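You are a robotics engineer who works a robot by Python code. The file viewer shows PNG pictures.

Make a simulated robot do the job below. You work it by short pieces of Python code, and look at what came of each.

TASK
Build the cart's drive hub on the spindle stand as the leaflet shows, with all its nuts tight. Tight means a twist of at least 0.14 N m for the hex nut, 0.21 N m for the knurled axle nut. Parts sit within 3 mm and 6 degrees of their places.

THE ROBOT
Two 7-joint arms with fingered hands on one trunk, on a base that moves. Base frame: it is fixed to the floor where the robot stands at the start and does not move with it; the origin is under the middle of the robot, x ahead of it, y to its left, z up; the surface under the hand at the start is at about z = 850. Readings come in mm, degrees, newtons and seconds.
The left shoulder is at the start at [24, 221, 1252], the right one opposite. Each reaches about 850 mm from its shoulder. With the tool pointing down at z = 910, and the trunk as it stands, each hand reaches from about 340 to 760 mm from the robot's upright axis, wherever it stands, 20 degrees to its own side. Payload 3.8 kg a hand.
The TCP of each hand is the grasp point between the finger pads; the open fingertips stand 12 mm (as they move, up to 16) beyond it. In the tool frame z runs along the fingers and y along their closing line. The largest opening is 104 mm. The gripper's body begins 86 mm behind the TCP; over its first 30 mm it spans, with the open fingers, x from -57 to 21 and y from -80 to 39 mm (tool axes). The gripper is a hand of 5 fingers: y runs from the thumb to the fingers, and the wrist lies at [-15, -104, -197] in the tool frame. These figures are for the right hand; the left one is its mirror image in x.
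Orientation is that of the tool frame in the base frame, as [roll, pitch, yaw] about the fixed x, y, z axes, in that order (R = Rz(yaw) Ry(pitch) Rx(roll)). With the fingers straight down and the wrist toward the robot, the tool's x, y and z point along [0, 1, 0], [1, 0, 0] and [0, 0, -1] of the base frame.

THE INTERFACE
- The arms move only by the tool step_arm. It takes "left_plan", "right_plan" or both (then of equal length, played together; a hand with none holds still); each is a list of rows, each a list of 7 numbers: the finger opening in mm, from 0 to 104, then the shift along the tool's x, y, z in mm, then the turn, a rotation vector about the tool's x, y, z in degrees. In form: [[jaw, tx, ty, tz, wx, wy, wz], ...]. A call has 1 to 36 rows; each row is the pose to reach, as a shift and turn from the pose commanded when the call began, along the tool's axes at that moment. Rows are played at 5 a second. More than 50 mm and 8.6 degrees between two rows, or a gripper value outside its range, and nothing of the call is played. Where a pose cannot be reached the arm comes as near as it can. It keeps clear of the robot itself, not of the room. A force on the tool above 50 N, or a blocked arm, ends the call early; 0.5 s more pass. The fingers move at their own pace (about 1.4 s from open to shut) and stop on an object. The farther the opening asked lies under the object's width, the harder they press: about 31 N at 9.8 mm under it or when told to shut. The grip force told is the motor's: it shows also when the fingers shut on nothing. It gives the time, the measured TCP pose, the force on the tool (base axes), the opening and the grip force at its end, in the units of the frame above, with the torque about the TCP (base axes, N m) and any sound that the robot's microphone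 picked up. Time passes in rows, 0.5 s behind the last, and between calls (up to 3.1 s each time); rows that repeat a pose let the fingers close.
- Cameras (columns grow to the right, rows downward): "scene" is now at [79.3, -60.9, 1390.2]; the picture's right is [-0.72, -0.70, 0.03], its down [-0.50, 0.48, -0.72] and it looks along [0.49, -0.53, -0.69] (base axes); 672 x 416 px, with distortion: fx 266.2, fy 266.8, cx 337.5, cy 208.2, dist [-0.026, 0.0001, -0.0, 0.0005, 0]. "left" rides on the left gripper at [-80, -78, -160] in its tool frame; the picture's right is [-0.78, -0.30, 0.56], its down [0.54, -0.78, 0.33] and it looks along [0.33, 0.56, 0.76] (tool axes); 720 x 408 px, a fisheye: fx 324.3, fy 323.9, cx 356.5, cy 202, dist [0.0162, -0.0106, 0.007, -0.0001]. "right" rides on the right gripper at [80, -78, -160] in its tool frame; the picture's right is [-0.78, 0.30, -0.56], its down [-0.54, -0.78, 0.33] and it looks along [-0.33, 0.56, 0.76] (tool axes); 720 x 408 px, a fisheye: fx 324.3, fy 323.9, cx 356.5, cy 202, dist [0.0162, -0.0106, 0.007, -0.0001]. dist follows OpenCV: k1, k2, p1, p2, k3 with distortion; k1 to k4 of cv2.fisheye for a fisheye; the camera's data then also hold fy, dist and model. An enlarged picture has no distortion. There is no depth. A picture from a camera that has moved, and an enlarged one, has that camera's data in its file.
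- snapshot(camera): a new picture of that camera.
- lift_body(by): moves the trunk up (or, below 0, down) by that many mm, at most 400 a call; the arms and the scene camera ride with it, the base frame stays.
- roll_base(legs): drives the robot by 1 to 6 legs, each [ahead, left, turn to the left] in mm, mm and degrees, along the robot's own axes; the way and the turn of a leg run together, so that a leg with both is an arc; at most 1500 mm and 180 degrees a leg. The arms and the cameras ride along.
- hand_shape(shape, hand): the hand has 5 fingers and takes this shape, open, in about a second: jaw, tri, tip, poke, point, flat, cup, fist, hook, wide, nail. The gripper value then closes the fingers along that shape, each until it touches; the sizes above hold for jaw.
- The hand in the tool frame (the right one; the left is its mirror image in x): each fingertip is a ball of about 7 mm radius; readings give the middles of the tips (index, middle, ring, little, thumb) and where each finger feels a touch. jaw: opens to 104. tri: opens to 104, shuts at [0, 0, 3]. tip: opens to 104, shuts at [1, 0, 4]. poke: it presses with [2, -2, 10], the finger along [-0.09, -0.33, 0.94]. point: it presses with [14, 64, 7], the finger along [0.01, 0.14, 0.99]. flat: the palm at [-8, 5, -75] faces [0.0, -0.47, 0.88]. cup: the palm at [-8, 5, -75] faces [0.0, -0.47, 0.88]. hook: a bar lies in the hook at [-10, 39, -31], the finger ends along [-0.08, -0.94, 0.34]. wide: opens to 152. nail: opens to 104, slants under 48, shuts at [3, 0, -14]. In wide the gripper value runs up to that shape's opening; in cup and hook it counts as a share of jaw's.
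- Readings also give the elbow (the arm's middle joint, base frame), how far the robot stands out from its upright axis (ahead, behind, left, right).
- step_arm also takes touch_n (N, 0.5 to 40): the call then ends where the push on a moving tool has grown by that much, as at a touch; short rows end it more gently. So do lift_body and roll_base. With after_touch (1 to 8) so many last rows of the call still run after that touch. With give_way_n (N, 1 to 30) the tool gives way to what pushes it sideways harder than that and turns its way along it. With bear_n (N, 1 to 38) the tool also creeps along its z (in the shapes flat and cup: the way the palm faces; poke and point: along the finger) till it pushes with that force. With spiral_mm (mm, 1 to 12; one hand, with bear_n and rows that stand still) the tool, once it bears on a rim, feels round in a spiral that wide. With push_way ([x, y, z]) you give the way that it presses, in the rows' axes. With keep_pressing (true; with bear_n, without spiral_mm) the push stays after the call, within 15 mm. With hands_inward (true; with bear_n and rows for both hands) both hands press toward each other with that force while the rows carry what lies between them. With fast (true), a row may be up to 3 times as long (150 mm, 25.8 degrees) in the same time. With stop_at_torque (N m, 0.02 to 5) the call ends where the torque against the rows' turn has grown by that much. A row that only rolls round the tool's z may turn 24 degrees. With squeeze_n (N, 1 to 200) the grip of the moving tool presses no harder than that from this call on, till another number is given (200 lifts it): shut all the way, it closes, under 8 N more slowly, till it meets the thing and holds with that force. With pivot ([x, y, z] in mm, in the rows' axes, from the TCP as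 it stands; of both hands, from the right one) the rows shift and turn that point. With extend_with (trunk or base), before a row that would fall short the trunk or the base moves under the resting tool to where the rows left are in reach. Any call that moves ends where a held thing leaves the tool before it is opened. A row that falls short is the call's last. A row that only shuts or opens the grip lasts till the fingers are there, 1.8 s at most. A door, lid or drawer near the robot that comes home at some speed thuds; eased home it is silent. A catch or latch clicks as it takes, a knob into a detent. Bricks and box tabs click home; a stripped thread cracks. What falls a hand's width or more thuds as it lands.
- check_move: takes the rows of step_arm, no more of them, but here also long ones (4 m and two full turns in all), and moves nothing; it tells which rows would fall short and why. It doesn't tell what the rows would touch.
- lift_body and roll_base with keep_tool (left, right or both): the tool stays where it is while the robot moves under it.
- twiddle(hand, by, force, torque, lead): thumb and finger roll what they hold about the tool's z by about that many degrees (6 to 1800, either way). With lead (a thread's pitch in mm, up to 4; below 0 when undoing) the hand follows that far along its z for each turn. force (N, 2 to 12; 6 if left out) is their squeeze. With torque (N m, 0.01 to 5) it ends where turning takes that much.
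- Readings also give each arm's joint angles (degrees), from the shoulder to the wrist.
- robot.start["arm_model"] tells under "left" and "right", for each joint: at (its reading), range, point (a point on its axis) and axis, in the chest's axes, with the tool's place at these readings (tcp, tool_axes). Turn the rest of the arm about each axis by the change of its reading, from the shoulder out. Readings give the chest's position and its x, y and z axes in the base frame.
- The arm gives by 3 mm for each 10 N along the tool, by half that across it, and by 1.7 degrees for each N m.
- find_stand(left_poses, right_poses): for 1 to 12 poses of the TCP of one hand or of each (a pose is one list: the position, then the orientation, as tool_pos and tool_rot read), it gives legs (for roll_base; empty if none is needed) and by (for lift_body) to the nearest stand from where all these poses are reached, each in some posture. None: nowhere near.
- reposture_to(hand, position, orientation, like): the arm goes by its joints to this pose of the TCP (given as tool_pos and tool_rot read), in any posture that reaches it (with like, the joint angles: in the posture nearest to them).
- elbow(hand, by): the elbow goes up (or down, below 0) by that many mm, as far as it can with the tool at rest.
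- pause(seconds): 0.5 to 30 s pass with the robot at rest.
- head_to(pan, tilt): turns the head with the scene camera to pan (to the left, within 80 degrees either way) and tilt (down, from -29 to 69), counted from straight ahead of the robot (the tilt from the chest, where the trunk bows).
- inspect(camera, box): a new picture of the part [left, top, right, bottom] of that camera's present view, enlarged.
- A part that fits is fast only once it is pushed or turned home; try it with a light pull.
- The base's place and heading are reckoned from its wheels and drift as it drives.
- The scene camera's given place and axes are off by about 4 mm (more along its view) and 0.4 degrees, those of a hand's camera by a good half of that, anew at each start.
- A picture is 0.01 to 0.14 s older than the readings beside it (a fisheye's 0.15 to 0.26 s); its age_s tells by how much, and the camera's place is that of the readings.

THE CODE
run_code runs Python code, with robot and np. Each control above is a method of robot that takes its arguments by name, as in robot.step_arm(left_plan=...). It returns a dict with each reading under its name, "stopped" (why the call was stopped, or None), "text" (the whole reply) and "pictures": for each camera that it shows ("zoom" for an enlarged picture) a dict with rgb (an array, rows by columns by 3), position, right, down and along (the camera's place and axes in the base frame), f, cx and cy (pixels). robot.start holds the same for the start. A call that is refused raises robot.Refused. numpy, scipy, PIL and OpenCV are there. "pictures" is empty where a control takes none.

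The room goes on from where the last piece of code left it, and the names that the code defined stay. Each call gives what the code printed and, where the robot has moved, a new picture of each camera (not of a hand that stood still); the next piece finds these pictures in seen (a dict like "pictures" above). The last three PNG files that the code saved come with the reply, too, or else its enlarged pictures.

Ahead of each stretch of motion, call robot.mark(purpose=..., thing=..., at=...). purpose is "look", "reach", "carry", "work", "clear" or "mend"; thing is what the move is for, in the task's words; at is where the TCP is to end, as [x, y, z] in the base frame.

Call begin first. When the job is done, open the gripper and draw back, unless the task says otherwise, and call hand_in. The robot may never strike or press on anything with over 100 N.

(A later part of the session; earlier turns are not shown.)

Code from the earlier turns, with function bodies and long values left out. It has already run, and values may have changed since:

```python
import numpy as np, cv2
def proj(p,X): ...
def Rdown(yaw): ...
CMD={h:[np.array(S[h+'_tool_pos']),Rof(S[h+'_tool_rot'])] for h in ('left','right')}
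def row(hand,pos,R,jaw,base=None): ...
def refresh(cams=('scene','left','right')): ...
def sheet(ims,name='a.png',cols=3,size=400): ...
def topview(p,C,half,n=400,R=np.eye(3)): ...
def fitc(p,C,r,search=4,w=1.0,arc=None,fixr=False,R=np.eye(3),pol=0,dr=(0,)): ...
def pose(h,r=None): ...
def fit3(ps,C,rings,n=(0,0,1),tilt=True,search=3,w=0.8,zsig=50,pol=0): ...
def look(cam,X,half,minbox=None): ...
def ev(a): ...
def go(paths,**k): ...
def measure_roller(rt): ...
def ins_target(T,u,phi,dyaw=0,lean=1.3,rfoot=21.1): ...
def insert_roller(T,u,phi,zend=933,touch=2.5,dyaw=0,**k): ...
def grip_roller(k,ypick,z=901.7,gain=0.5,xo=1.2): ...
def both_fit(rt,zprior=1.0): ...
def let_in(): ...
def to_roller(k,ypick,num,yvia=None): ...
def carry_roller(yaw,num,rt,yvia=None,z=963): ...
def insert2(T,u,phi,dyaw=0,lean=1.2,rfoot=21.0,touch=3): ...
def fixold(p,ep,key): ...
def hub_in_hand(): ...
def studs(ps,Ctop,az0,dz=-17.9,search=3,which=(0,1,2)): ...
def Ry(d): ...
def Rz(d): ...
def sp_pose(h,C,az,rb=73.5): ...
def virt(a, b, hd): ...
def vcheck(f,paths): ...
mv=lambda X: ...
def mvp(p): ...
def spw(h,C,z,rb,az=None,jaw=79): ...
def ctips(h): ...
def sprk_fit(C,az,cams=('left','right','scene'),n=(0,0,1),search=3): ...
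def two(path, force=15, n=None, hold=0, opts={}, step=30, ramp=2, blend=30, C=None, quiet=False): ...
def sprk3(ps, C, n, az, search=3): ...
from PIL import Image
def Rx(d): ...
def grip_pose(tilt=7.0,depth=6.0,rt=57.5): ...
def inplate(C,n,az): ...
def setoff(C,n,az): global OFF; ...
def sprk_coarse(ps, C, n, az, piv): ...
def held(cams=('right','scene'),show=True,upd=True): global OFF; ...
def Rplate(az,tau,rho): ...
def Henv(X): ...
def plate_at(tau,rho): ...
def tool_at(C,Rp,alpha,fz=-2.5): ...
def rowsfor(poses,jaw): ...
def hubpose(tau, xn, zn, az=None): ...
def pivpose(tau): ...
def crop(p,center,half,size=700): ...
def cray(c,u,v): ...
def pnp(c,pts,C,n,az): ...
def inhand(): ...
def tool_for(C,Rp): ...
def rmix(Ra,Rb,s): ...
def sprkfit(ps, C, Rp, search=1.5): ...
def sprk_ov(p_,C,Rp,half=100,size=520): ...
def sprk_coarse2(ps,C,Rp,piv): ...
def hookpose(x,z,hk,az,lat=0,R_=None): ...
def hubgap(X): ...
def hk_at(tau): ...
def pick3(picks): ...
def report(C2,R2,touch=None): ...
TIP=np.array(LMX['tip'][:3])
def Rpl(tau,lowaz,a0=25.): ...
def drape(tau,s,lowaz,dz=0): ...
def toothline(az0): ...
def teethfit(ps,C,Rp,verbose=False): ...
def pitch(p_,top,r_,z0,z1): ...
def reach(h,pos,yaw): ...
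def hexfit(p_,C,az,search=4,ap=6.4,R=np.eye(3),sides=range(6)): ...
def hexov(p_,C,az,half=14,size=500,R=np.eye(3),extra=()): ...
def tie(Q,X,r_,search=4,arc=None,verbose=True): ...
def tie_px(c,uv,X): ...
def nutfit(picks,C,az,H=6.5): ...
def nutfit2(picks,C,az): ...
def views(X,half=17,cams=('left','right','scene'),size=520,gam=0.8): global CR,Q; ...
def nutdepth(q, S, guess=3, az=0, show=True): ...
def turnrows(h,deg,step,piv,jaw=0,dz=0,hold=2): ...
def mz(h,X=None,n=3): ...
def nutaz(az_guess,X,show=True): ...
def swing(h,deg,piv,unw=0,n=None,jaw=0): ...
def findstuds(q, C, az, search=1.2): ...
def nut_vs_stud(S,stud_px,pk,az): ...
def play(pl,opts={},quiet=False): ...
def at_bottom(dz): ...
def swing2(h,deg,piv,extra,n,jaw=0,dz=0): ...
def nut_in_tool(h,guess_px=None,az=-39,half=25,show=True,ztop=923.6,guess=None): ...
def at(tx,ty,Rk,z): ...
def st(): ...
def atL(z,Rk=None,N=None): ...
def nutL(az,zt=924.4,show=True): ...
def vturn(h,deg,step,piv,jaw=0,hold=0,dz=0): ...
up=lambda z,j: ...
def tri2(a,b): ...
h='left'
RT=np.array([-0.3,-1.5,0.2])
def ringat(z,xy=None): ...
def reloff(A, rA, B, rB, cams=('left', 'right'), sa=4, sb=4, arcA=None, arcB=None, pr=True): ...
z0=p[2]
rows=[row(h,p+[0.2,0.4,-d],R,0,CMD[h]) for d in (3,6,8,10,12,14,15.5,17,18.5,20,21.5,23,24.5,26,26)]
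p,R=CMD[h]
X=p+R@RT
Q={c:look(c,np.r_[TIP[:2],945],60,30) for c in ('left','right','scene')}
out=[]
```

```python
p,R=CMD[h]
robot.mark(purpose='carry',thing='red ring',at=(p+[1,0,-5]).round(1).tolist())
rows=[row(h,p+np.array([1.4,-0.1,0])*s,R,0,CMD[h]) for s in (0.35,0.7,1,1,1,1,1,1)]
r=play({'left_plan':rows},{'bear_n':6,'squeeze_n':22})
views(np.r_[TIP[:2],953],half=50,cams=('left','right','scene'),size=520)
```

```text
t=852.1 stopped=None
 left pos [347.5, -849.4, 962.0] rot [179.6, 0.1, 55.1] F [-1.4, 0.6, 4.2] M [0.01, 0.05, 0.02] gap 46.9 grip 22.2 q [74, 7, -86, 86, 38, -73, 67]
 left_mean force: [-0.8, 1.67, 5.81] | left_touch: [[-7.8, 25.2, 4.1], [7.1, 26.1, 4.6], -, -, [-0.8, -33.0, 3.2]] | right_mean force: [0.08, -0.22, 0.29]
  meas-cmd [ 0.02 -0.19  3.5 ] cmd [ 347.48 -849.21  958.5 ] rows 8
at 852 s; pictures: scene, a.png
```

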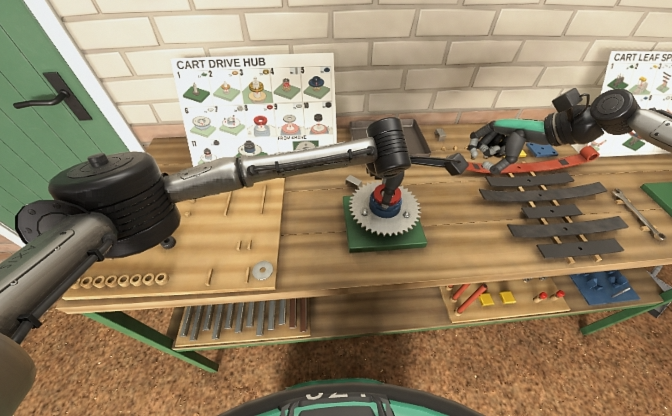

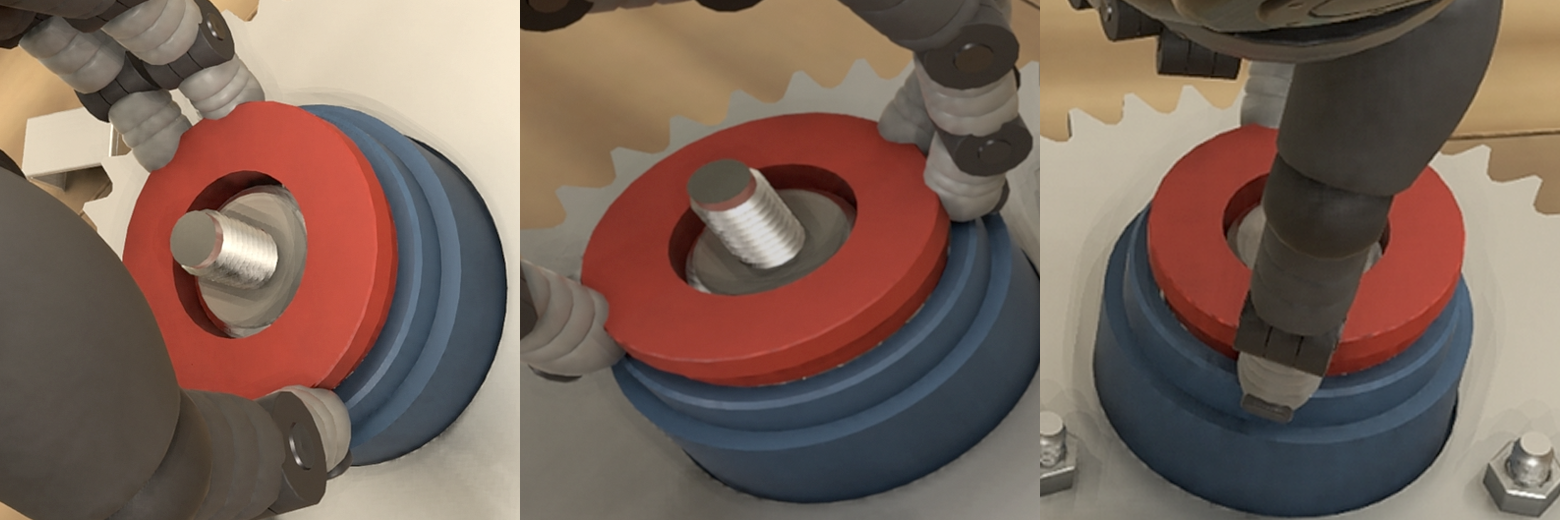

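```python
refresh()
P1=np.r_[TIP[:2],950]+28*ev(-95); P2=np.r_[TIP[:2],950]+28*ev(100); P3=np.r_[TIP[:2],950]+28*ev(-150); P4=np.r_[TIP[:2],950]+28*ev(190)
ims=[crop(look('right',P1,22,30),P1,20,520)[0],crop(look('left',P3,22,30),P3,20,520)[0],crop(look('scene',P2,22,30),P2,20,520)[0],crop(look('scene',P4,22,30),P4,20,520)[0],
     crop(look('right',TIP-[0,0,18],22,30),TIP-[0,0,18],20,520)[0],crop(look('left',TIP-[0,0,18],22,30),TIP-[0,0,18],20,520)[0]]
sheet([(255*(i/255.)**0.75).astype(np.uint8) for i in ims],cols=3,size=520)
```

```text
at 852 s; pictures: a.png
```

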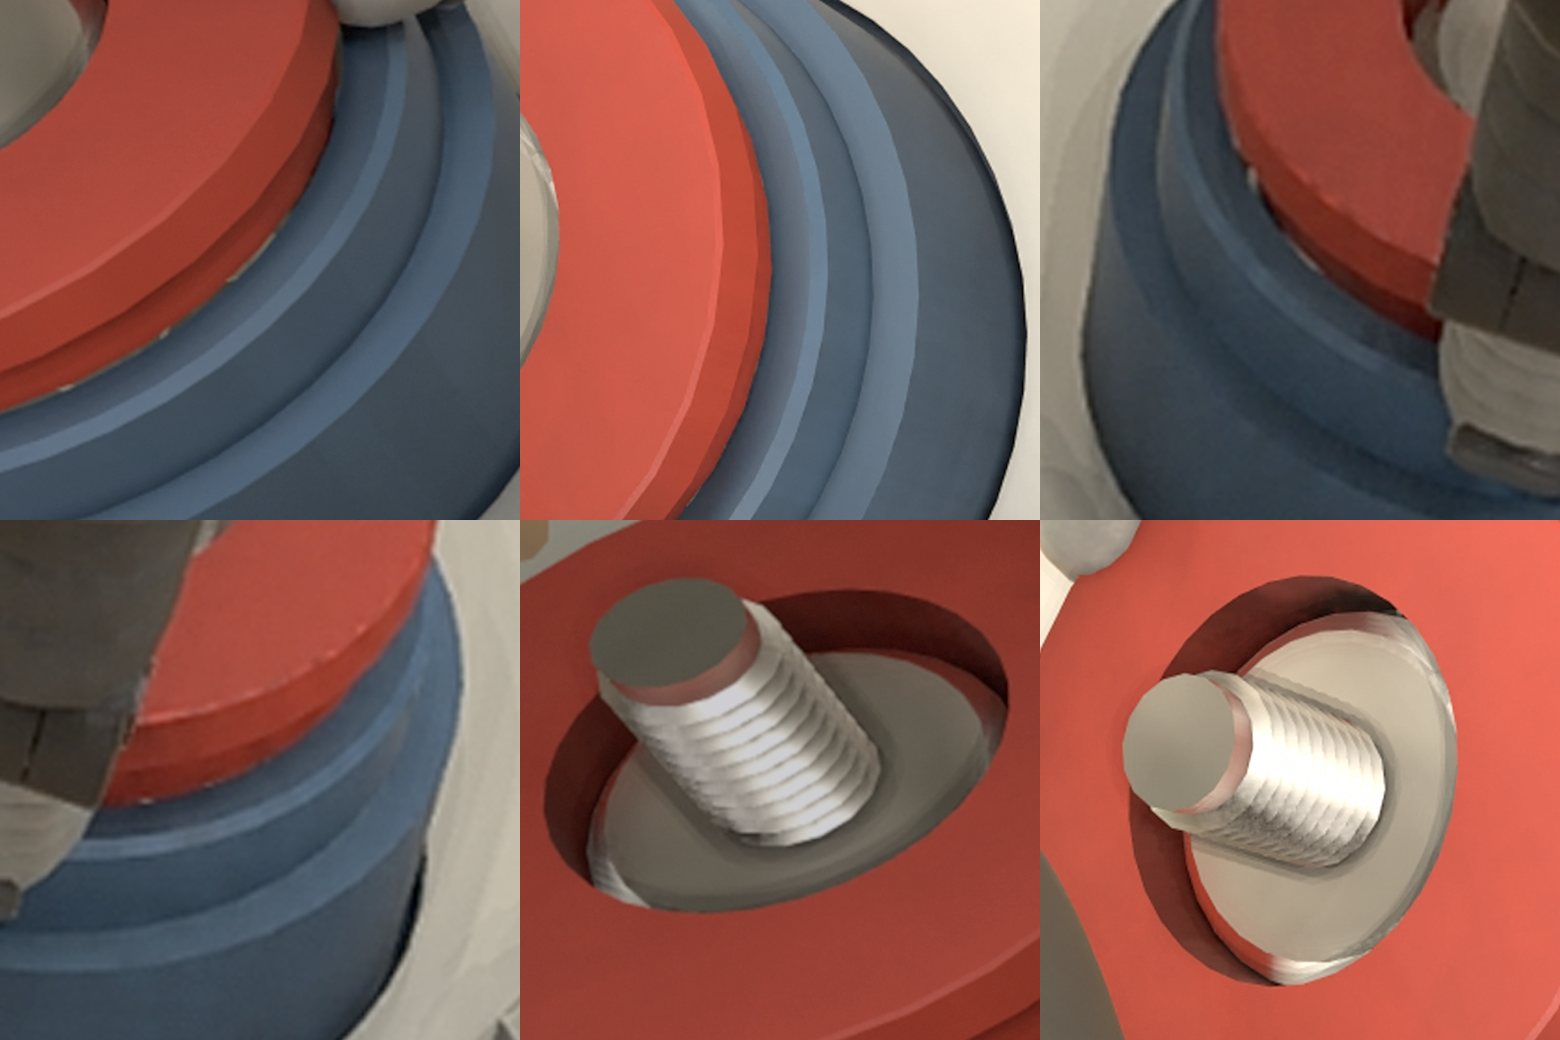

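```python
p,R=CMD[h]
robot.mark(purpose='work',thing='red ring, pressed home',at=(p+[0,0,-4]).round(1).tolist())
rows=[row(h,p+np.array([-0.6,0.1,0])*s,R,0,CMD[h]) for s in (0.5,1,1,1,1,1,1,1,1,1)]
r=play({'left_plan':rows},{'bear_n':15,'squeeze_n':200})
views(np.r_[TIP[:2],953],half=50,cams=('left','right','scene'),size=520)
```

```text
t=854.4 stopped=None
 left pos [345.8, -849.8, 959.9] rot [179.2, 0.2, 55.1] F [-0.1, 1.5, 14.3] M [-0.06, -0.09, -0.06] gap 43.1 grip 30.9 q [74, 7, -86, 86, 37, -73, 67]
 left_mean force: [-0.92, 1.24, 14.37] | left_touch: [[-8.2, 25.9, 3.3], [6.7, 26.3, 6.1], -, -, [0.8, -31.8, 2.3]] | right_mean force: [0.11, 0.13, -0.12]
  meas-cmd [-1.26 -0.81  8.12] cmd [ 347.06 -848.99  951.78] rows 10
at 854 s; pictures: scene, left, a.png
```

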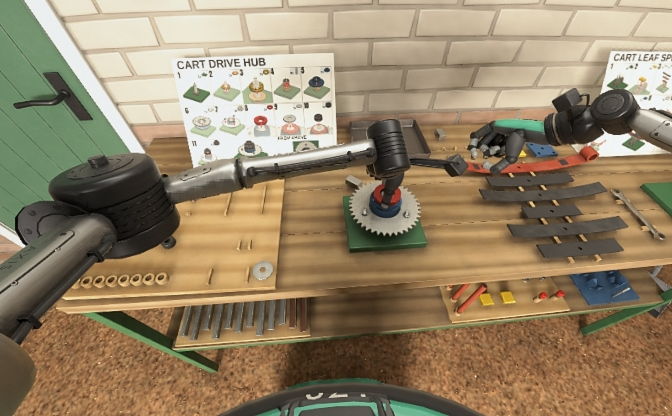

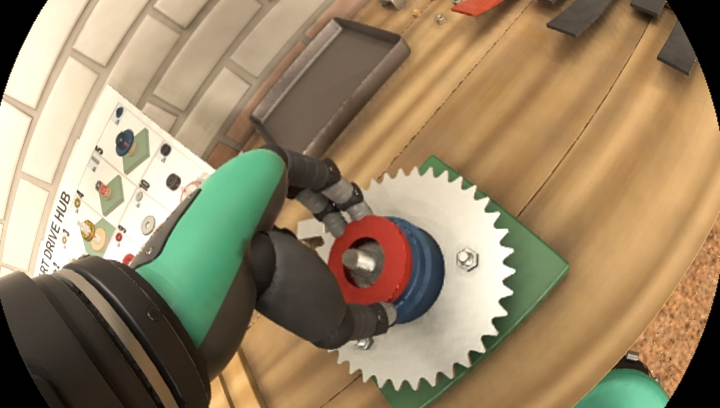

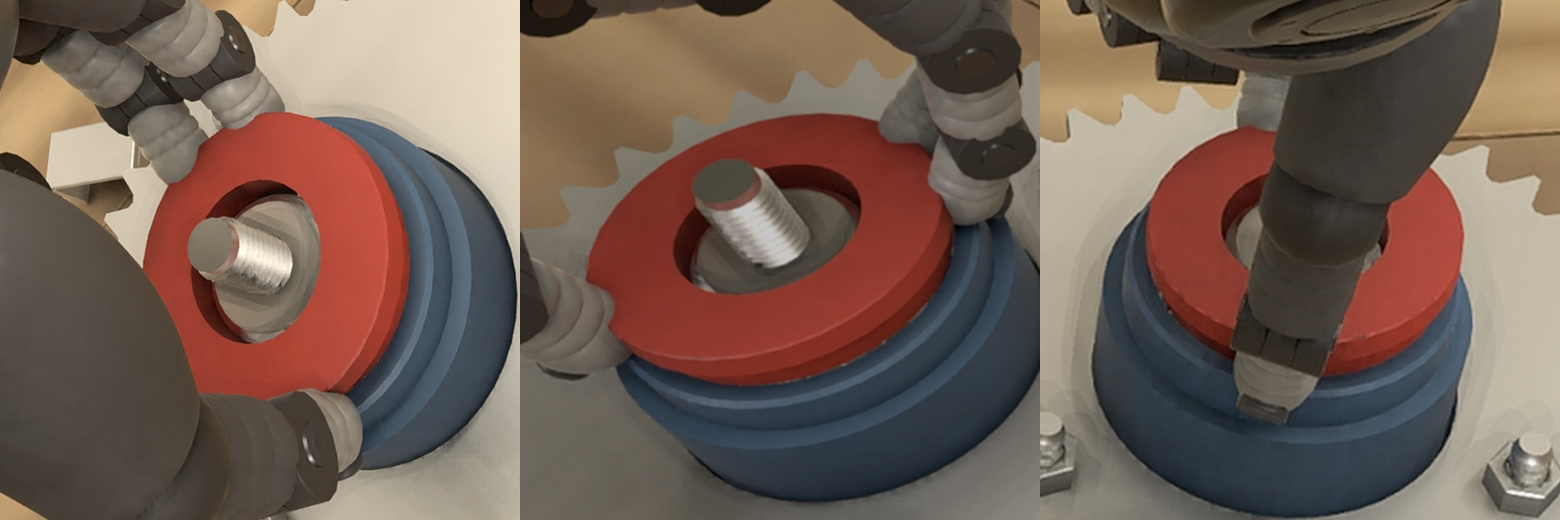

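```python
refresh(); Q={c:look(c,np.r_[TIP[:2],945],60,30) for c in ('left','right','scene')}
res={}
def ov(q,circles,X,half,size=780):
    im,M=crop(q,X,half,size); im=im.copy()
    for C_,r_,col in circles:
        a=np.linspace(0,2*np.pi,90); u=proj(q,C_+r_*np.stack([np.cos(a),np.sin(a),0*a],1))
        for v in u:
            w=M@np.r_[v[:2],1]; cv2.circle(im,(int(round(w[0])),int(round(w[1]))),1,col,-1)
    return im
out=[]
for c in Q:
    q=Q[c]; dz=-(pose('left')[0][2]-CMD['left'][0][2]) if c=='left' else 0
    az=np.degrees(np.arctan2(*(q['position']-TIP)[1::-1])); tg=ev(az+90); rd=ev(az); s=c+' az %.0f'%az; cir=[]
    for nm,r_,z_,ar in (('tip',4.96,977.2,None),('hole',15.7,961.5,None),('lip',29.8,961.0,(az+100,az+260)),('rim',30.6,949.6,(az-70,az+70)),('neck',31.5,939.5,(az-60,az+60)),('boss',35.75,939.5,(az-80,az+80)),('foot',35.75,917.1,(az-70,az+70))):
        F=fitc(q,np.r_[TIP[:2],z_+dz],r_,search=3.5,fixr=True,arc=ar)
        if F: s+=' | %s t%.2f r%.1f (%.2f)'%(nm,(F['C']-TIP)@tg,(F['C']-TIP)@rd,F['inl']); cir.append((F['C'],r_,(0,255,0)))
    print(s); out.append(ov(q,cir,np.r_[TIP[:2],950+dz],48))
sheet(out[:2],cols=2,size=780)
```

```text
left az -169 | tip t-0.38 r-0.5 (0.82) | hole t-0.44 r-2.0 (0.55) | lip t0.74 r0.4 (0.37) | rim t0.05 r0.0 (0.59) | neck t-0.31 r-1.3 (0.79) | boss t-0.42 r-1.8 (0.81) | foot t0.06 r-0.8 (0.69)
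right az -120 | tip t1.21 r2.0 (0.54) | hole t2.20 r-1.7 (0.42) | lip t1.51 r1.9 (0.60) | rim t2.30 r-0.5 (0.86) | neck t2.37 r-0.4 (0.86) | boss t2.37 r-0.9 (0.89) | foot t2.45 r0.1 (0.68)
scene az 143 | tip t-4.59 r-0.9 (0.47) | hole t-0.54 r0.2 (0.36) | lip t0.40 r0.1 (0.32) | rim t-0.87 r-0.6 (0.67) | neck t-0.75 r-0.6 (0.79) | boss t-0.80 r-1.2 (0.73) | foot t-0.41 r-0.7 (0.68)
at 854 s; pictures: a.png
```

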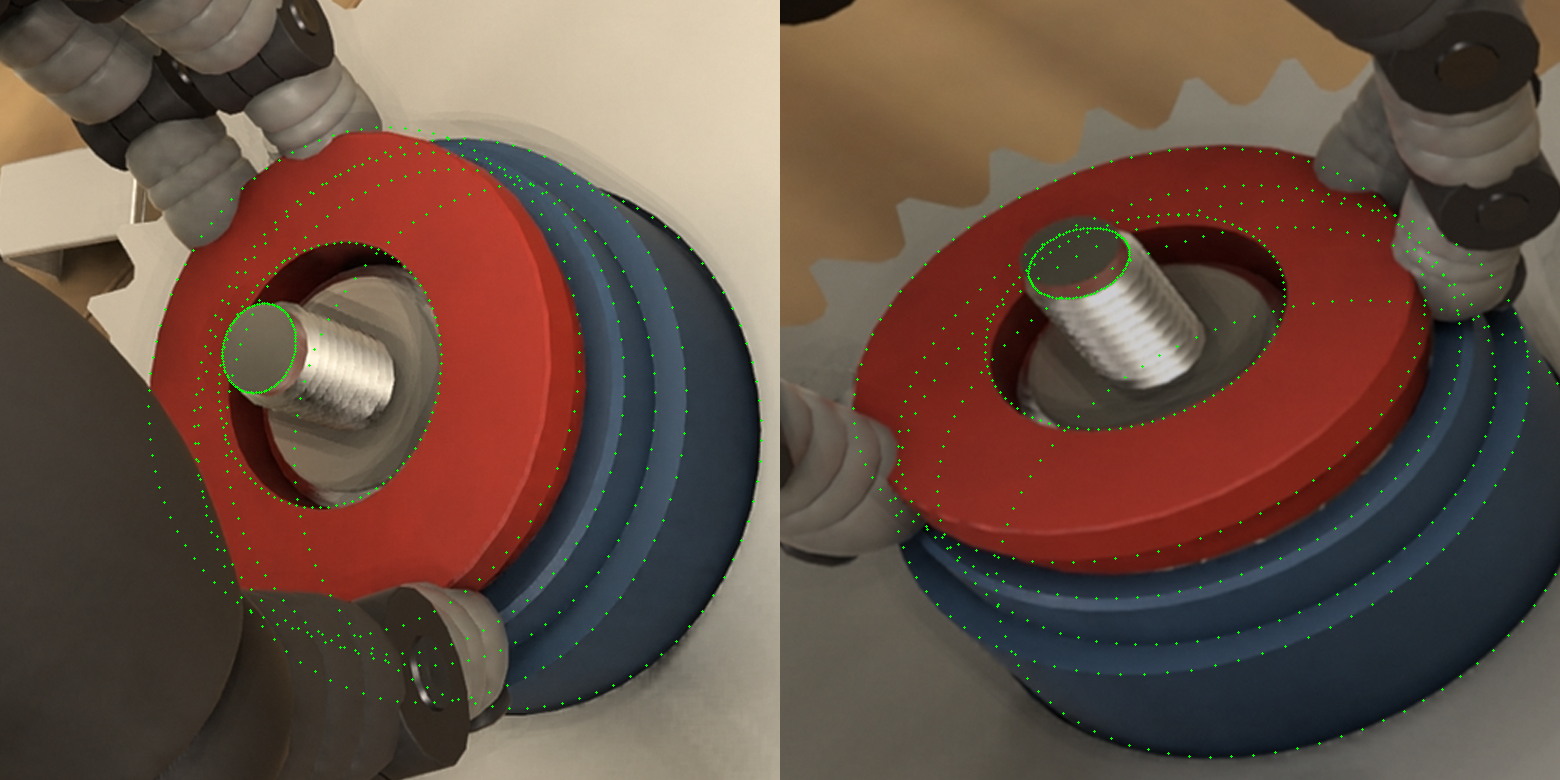

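```python
q=Q['right']; im,M=crop(q,np.r_[TIP[:2],950],48,1400); Image.fromarray((255*(im/255.)**0.7).astype(np.uint8)[150:1150]).save('b.png')
for c in ('right','left','scene'):
    q=Q[c]; dz=-(pose('left')[0][2]-CMD['left'][0][2]) if c=='left' else 0
    for z_ in (961,963):
        try:
            C_,n_,inl=fit3([q],np.r_[TIP[:2]+[1,-0.5],z_+dz],[(15.7,0,None),(29.3,0,None)],search=4,zsig=5,w=1.2); print(c,(C_-[0,0,dz]).round(2),np.degrees(n_[:2]).round(1),inl)
        except Exception as e_: print(c,e_)
```

```text
right [ 345.48 -849.38  962.61] [0.5 1.7] [(0.69, 87), (0.39, 80)]
right [ 345.69 -848.75  961.34] [1.5 2.2] [(0.58, 90), (0.47, 77)]
left [ 344.36 -847.93  962.06] [3.4 3.4] [(0.92, 111), (0.36, 75)]
left [ 343.45 -847.85  964.  ] [2.1 0.8] [(0.66, 97), (0.5, 66)]
scene [ 341.15 -846.04  965.39] [2.7 4. ] [(0.6, 70), (0.61, 84)]
scene [ 340.97 -845.9   965.59] [2.6 3.9] [(0.5, 70), (0.64, 83)]
at 854 s; pictures: b.png
```

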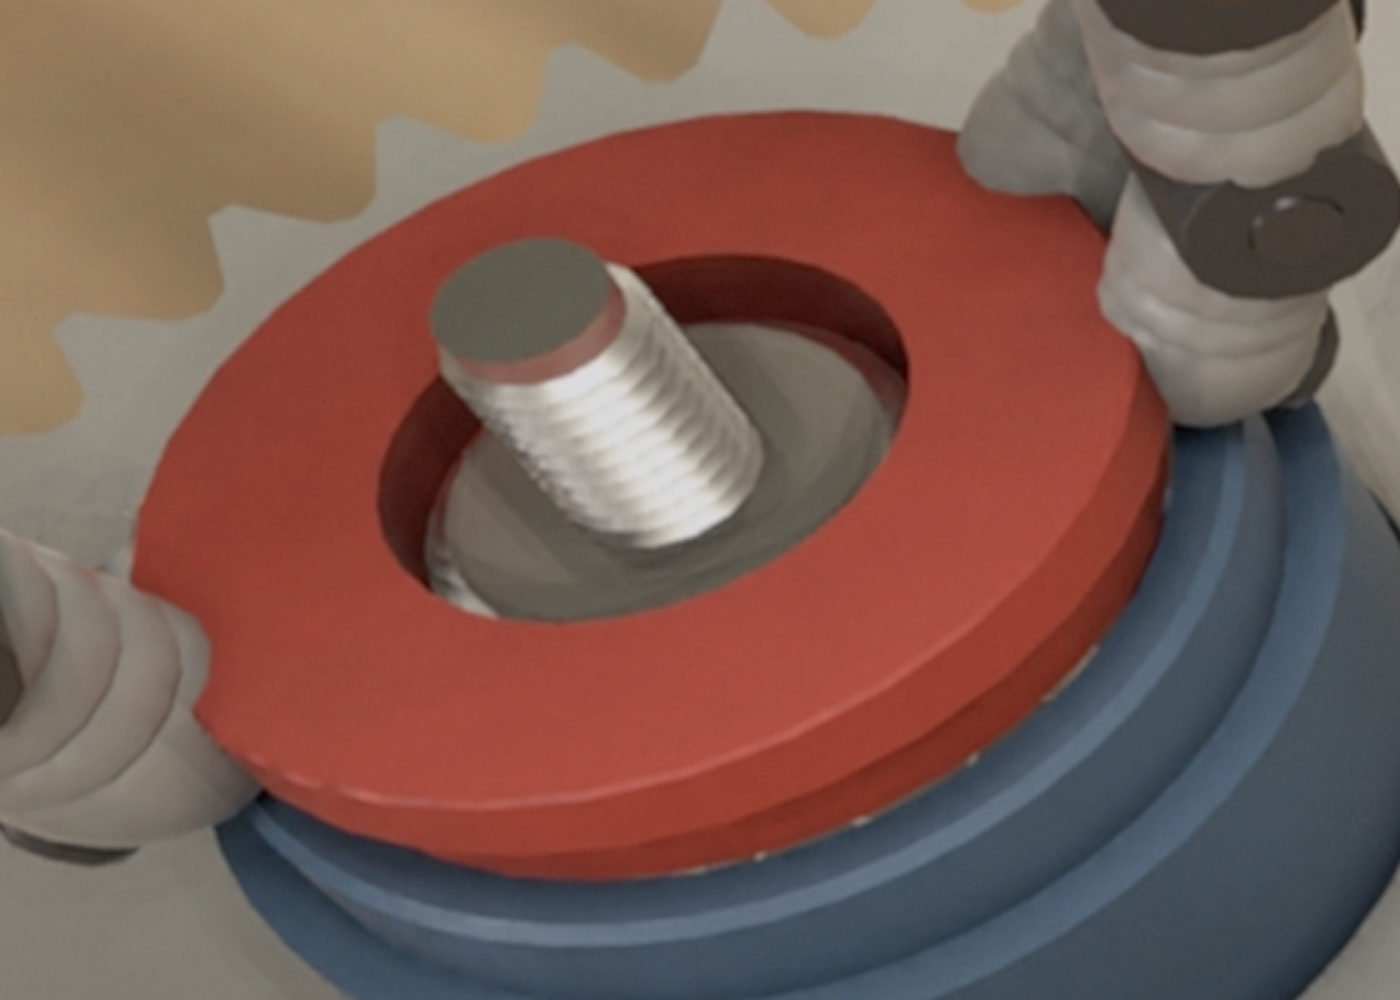

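```python
def hubring(show=True):
    global Q
    refresh(); Q={c:look(c,np.r_[TIP[:2],945],60,30) for c in ('left','right','scene')}; eq={}; out=[]
    for c in ('left','right'):
        q=Q[c]; dz=-(pose('left')[0][2]-CMD['left'][0][2]) if c=='left' else 0
        az=np.degrees(np.arctan2(*(q['position']-TIP)[1::-1])); tg=ev(az+90); v={}
        for nm,r_,z_,ar in (('tip',4.96,977.2,(az+70,az+290)),('neck',31.5,939.5,(az-60,az+60)),('boss',35.75,939.5,(az-80,az+80))):
            F=fitc(q,np.r_[TIP[:2],z_+dz],r_,search=3.5,fixr=True,arc=ar); v[nm]=(F['C']-TIP)@tg
        eq[c]=(tg[:2],(v['neck']+v['boss'])/2-v['tip']); out.append(crop(q,np.r_[TIP[:2],953+dz],48,520)[0])
    x=np.linalg.solve(np.array([eq[c][0] for c in eq]),np.array([eq[c][1] for c in eq])); print('hub - spindle',x.round(2),[round(eq[c][1],2) for c in eq])
    out.append(crop(Q['scene'],np.r_[TIP[:2],953],48,520)[0])
    if show: sheet(out,cols=3,size=520)
    return x
hubring(False)
p,R=CMD[h]
robot.mark(purpose='work',thing='red ring, eased into the bore',at=(p+[-2,0,0]).round(1).tolist())
rows=[row(h,p+2.4*ev(-165)*s+[0,0,2.0*s],R,0,CMD[h]) for s in (0.3,0.6,0.85,1,1,1)]
r=play({'left_plan':rows}); hubring()
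```

```text
hub - spindle [1.4  0.24] [np.float64(0.04), np.float64(1.09)]
t=855.7 stopped=None
 left pos [345.4, -849.9, 960.2] rot [179.3, 0.2, 55.1] F [1.8, 3.6, 12.0] M [-0.05, -0.07, -0.05] gap 43.0 grip 31.0 q [74, 7, -86, 87, 37, -73, 67]
 left_mean force: [1.78, 3.4, 12.05] | left_touch: [[-7.9, 25.7, 4.1], [8.8, 25.8, 6.5], -, -, [-0.2, -31.5, 3.1]] | right_mean force: [0.06, 0.23, 0.11]
  meas-cmd [ 0.53 -0.13  6.44] cmd [ 344.87 -849.77  953.76] rows 6
hub - spindle [1.51 0.28] [np.float64(0.03), np.float64(1.16)]
at 856 s; pictures: scene, a.png
```

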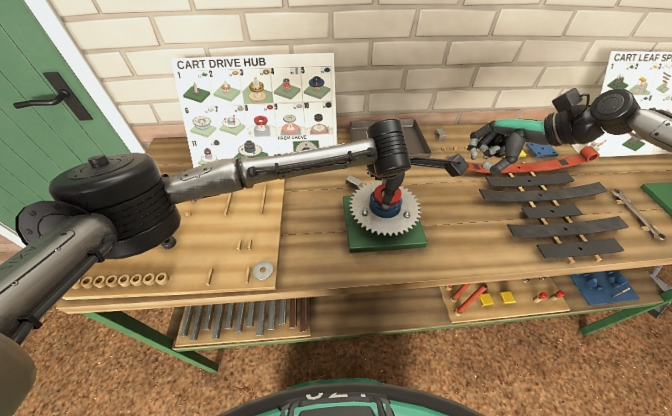

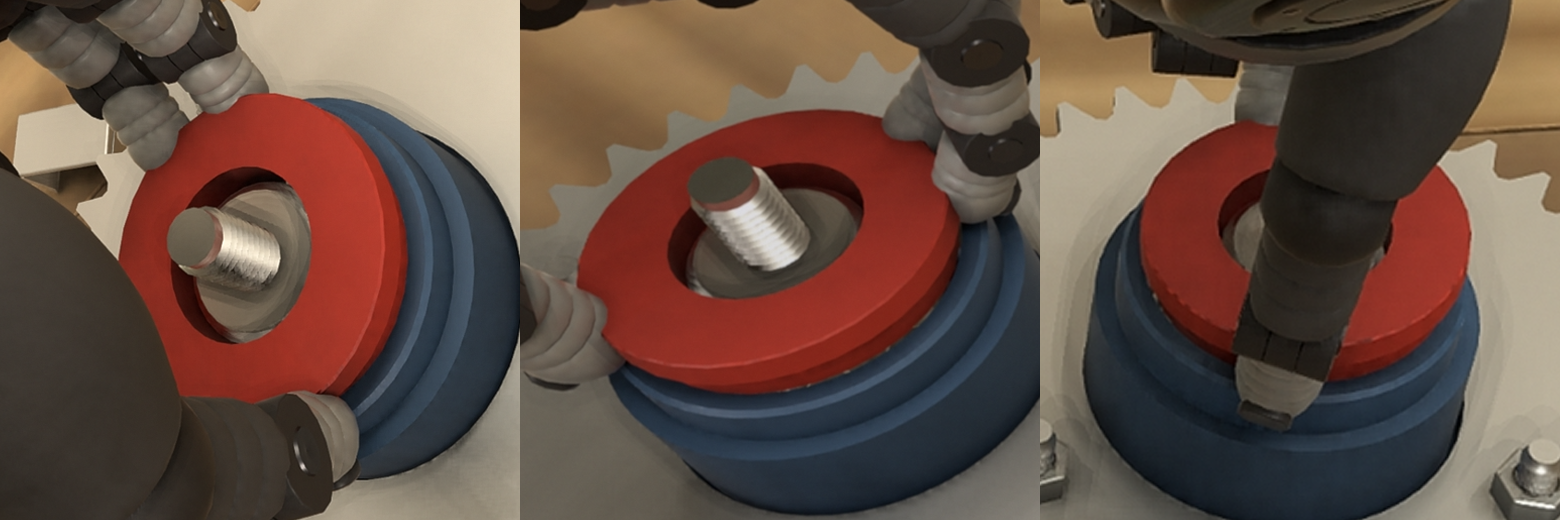

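```python
p,R=CMD[h]
rows=[row(h,p+3.2*ev(178)*s,R,0,CMD[h]) for s in (0.25,0.5,0.75,1,1,1)]
r=play({'left_plan':rows}); hubring()
```

```text
t=857.0 stopped=None
 left pos [345.4, -849.1, 961.4] rot [179.0, 0.1, 55.0] F [4.4, -0.2, 11.0] M [-0.04, -0.11, -0.05] gap 43.0 grip 30.4 q [73, 7, -86, 87, 36, -74, 68]
 left_mean force: [3.84, 0.81, 11.15] | left_touch: [[-7.7, 26.4, 4.2], [8.3, 27.2, 6.2], -, -, [0.5, -31.1, 3.4]] | right_mean force: [-0.28, -0.18, -0.25]
  meas-cmd [3.7  0.47 7.55] cmd [ 341.7  -849.57  953.85] rows 6
hub - spindle [1.36 0.17] [np.float64(0.09), np.float64(1.08)]
at 857 s; pictures: scene, a.png
```

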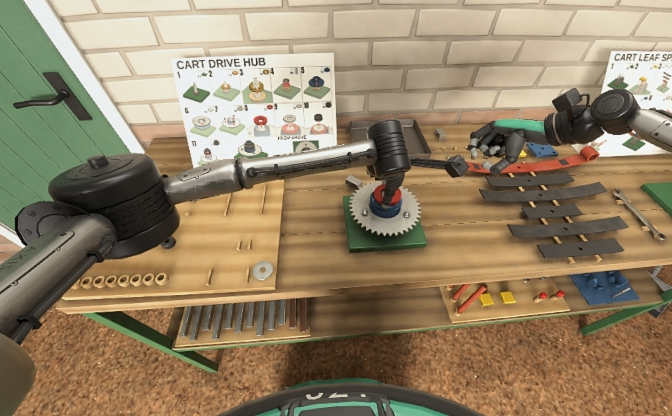

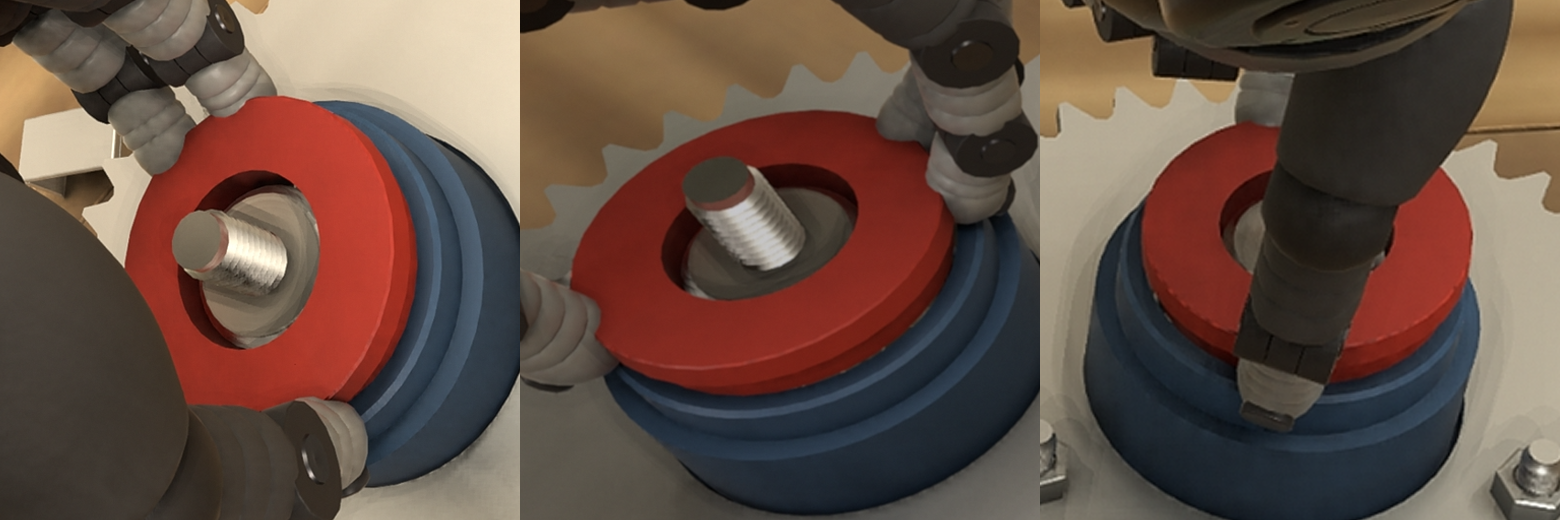

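```python
p,R=CMD[h]
rows=[row(h,p+4.0*ev(-176)*s,R,0,CMD[h]) for s in (0.25,0.5,0.75,1,1,1)]
r=play({'left_plan':rows}); hubring()
```

```text
t=858.3 stopped=None
 left pos [344.6, -848.3, 959.9] rot [178.9, 0.1, 55.4] F [9.5, 0.3, 12.5] M [-0.06, -0.22, 0.06] gap 43.1 grip 30.8 q [73, 7, -86, 88, 36, -74, 68]
 left_mean force: [8.42, 0.79, 12.69] | left_touch: [[-9.1, 26.9, 3.5], [9.3, 28.1, 5.6], -, -, [0.7, -29.9, 2.9]] | right_mean force: [0.33, 0.37, -0.1]
  meas-cmd [7.07 1.49 5.84] cmd [ 337.53 -849.79  954.06] rows 6
hub - spindle [4.55 5.89] [np.float64(-4.93), np.float64(0.93)]
at 858 s; pictures: scene, a.png
```

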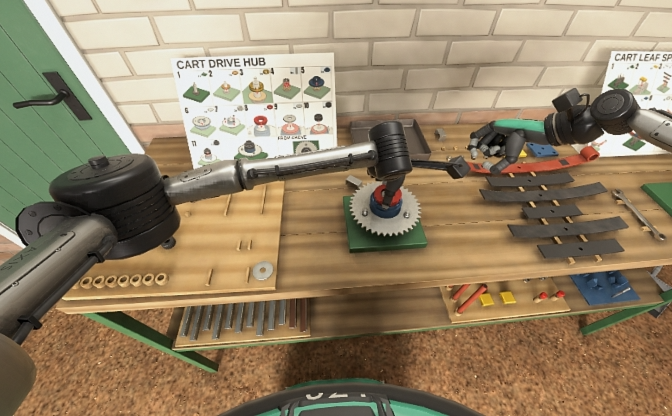

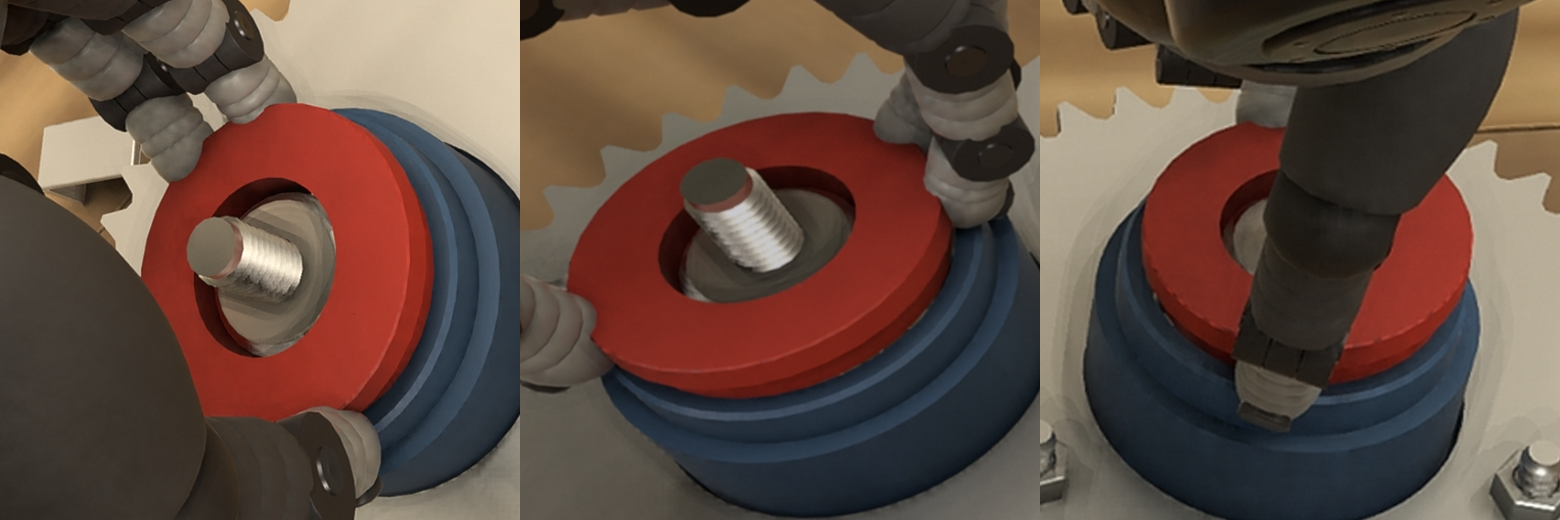

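```python
p,R=CMD[h]
pts=[(3.5,0.5,2.5),(7,1,5),(10,1.6,6),(12,2,6),(12,2,5),(12,2,3),(12,2,1),(12,2,0),(12,2,0),(12,2,0)]
rows=[row(h,p+np.array(d),R,0,CMD[h]) for d in pts]
r=play({'left_plan':rows}); hubring()
```

```text
t=860.5 stopped=None
 left pos [348.2, -849.6, 961.0] rot [179.2, 0.2, 54.8] F [-4.1, 1.3, 11.4] M [-0.07, -0.11, -0.03] gap 42.3 grip 30.3 q [73, 7, -86, 86, 37, -73, 67]
 left_mean force: [-4.04, 2.39, 11.2] | left_touch: [[-8.1, 25.3, 4.1], [7.7, 25.2, 6.1], -, -, [-1.1, -31.5, 3.7]] | right_mean force: [-0.36, -0.08, -0.31]
  meas-cmd [-1.45 -1.66  7.05] cmd [ 349.65 -847.94  953.95] rows 10
hub - spindle [1.32 0.18] [np.float64(0.07), np.float64(1.05)]
at 861 s; pictures: scene, left, a.png
```

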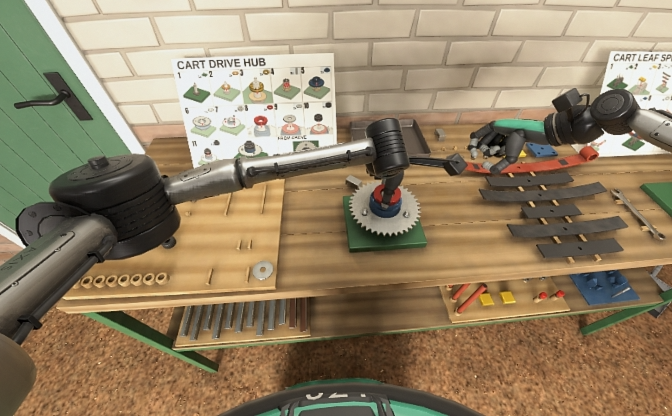

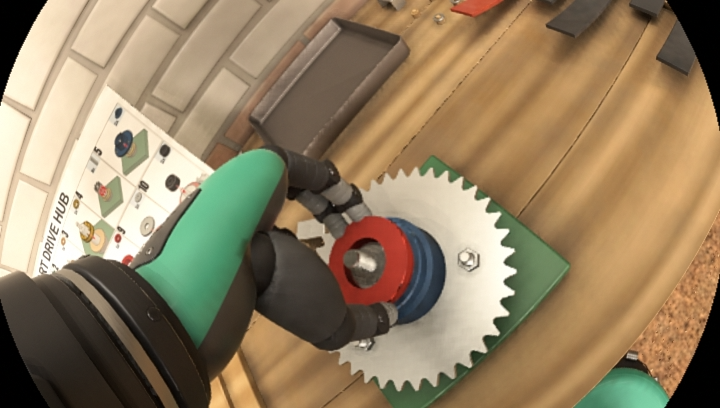

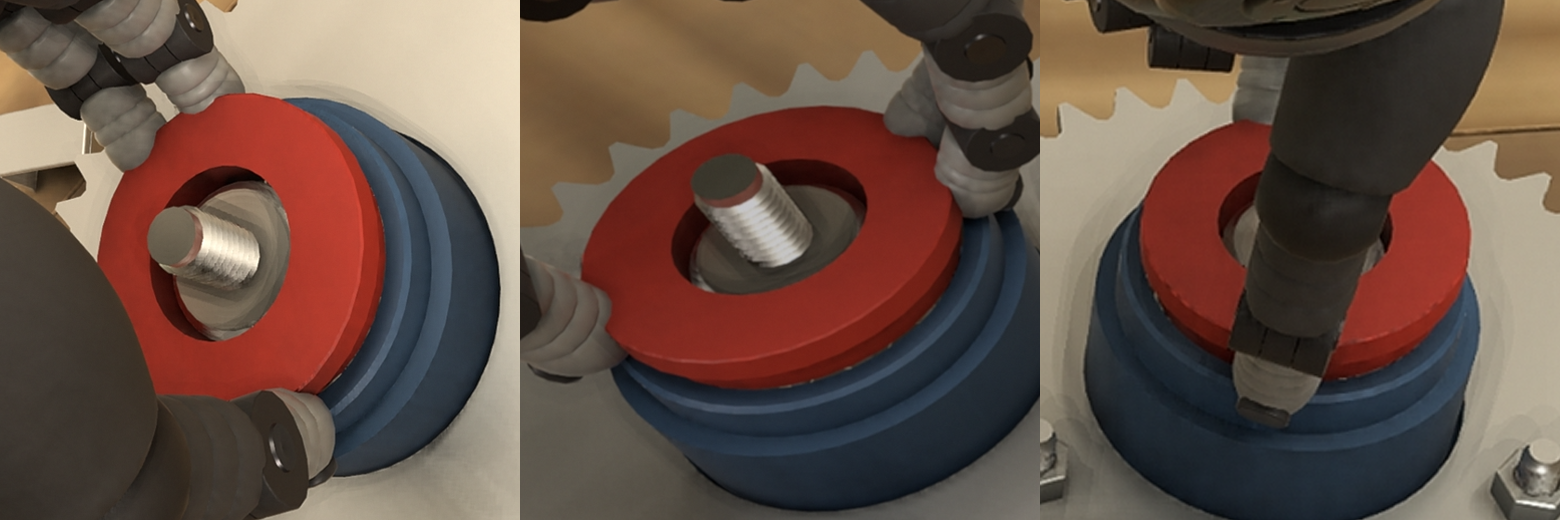

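```python
def ringfit(z0=962):
    for c in ('right','left','scene'):
        q=Q[c]; dz=-(pose('left')[0][2]-CMD['left'][0][2]) if c=='left' else 0
        best=None
        for z_ in (z0-1.5,z0,z0+1.5):
            for ro in (29.2,29.5):
                C_,n_,inl=fit3([q],np.r_[TIP[:2]+[1,-0.5],z_+dz],[(15.7,0,None),(ro,0,None)],search=4,zsig=3,w=1.0); sc=sum(a*b for a,b in inl)
                if best is None or sc>best[0]: best=(sc,C_-[0,0,dz],n_,inl,ro)
        print(c,best[1].round(2),np.degrees(best[2][:2]).round(1),best[3],best[4])
ringfit()
P1=np.r_[TIP[:2],950]+28*ev(-95); P2=np.r_[TIP[:2],950]+28*ev(100); P3=np.r_[TIP[:2],943]+28*ev(-160); P4=np.r_[TIP[:2],950]+28*ev(190)
ims=[crop(look('right',P1,22,30),P1,20,520)[0],crop(look('left',P3,22,30),P3,20,520)[0],crop(look('scene',P2,22,30),P2,20,520)[0],crop(look('scene',P4,22,30),P4,20,520)[0],
     crop(look('right',TIP-[0,0,18],22,30),TIP-[0,0,18],20,520)[0],crop(look('left',TIP-[0,0,25],22,30),TIP-[0,0,25],20,520)[0]]
sheet([(255*(i/255.)**0.75).astype(np.uint8) for i in ims],cols=3,size=520)
```

```text
right [ 345.8  -849.28  961.51] [2.7 3.6] [(0.91, 107), (0.47, 109)] 29.5
left [ 346.17 -846.88  962.84] [3.2 2.6] [(0.94, 112), (0.57, 75)] 29.5
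scene [ 342.92 -847.38  963.24] [2.6 3.5] [(0.67, 69), (0.7, 87)] 29.5
at 861 s; pictures: a.png
```

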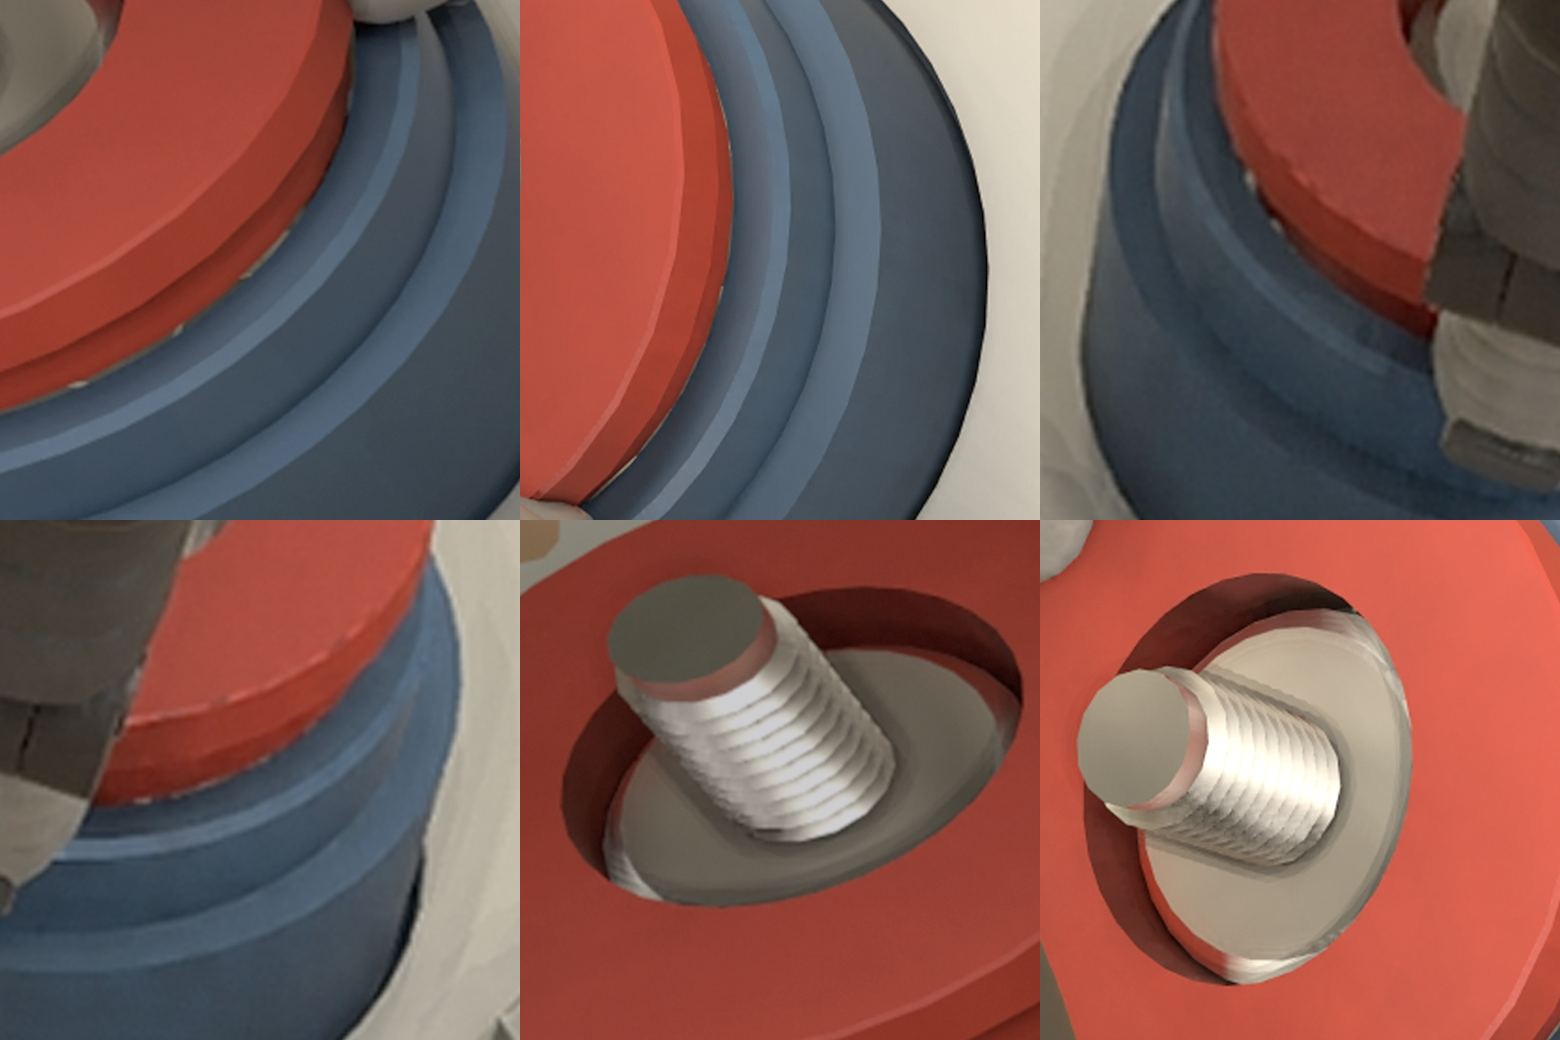

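```python
p,R=CMD[h]
robot.mark(purpose='mend',thing='hub, nudged to the centre for the red ring',at=[345,-848,952])
c0=np.array([345.6,-848.8,960.0])
r=play({'left_plan':[row(h,p+(c0-p)*s,R,0,CMD[h]) for s in (0.5,1,1)]+[row(h,c0,R,78,CMD[h])]*2},{'squeeze_n':15},quiet=True)
R2=Rdown(78); c1=np.r_[TIP[:2]+np.array([1.3,0.2]),953.0]-R2@np.array([0,0,0])
r=go({h:[(c1+[0,0,7],R2,78),(c1,R2,78)]},step=4,astep=8,ramp=1,blend=2,hold=3); print(r['left_fingertips'])
hubring(); ringfit()
```

```text
t=864.9 stopped=None
 left pos [345.4, -847.6, 953.1] rot [179.9, 0.1, 78.1] F [-0.7, -0.2, -0.4] M [0.01, -0.02, 0.0] gap 77.6 grip 0.1 q [72, 0, -86, 80, 32, -88, 87]
 left_mean force: [0.05, 0.11, -0.21] | right_mean force: [0.2, 0.14, -0.31]
  meas-cmd [0.69 0.64 0.1 ] cmd [ 344.71 -848.24  953.  ] rows 9
  meas-target [0.69 0.64 0.1 ]
[[-9.3, 46.0, 4.3], [8.9, 45.9, 4.3], [25.1, -7.5, -54.5], [35.9, -7.4, -62.2], [0.3, -48.4, 2.7]]
hub - spindle [1.4  0.18] [np.float64(0.64), np.float64(1.11)]
right [ 344.16 -849.33  961.42] [7.1 2.2] [(0.44, 108), (0.86, 118)] 29.5
left [ 341.5  -849.75  965.49] [ 4.4 -2.1] [(0.69, 68), (0.55, 83)] 29.2
scene [ 346.12 -847.96  960.4 ] [-2.5  0.1] [(0.45, 65), (0.39, 96)] 29.5
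at 865 s; pictures: scene, left, a.png
```

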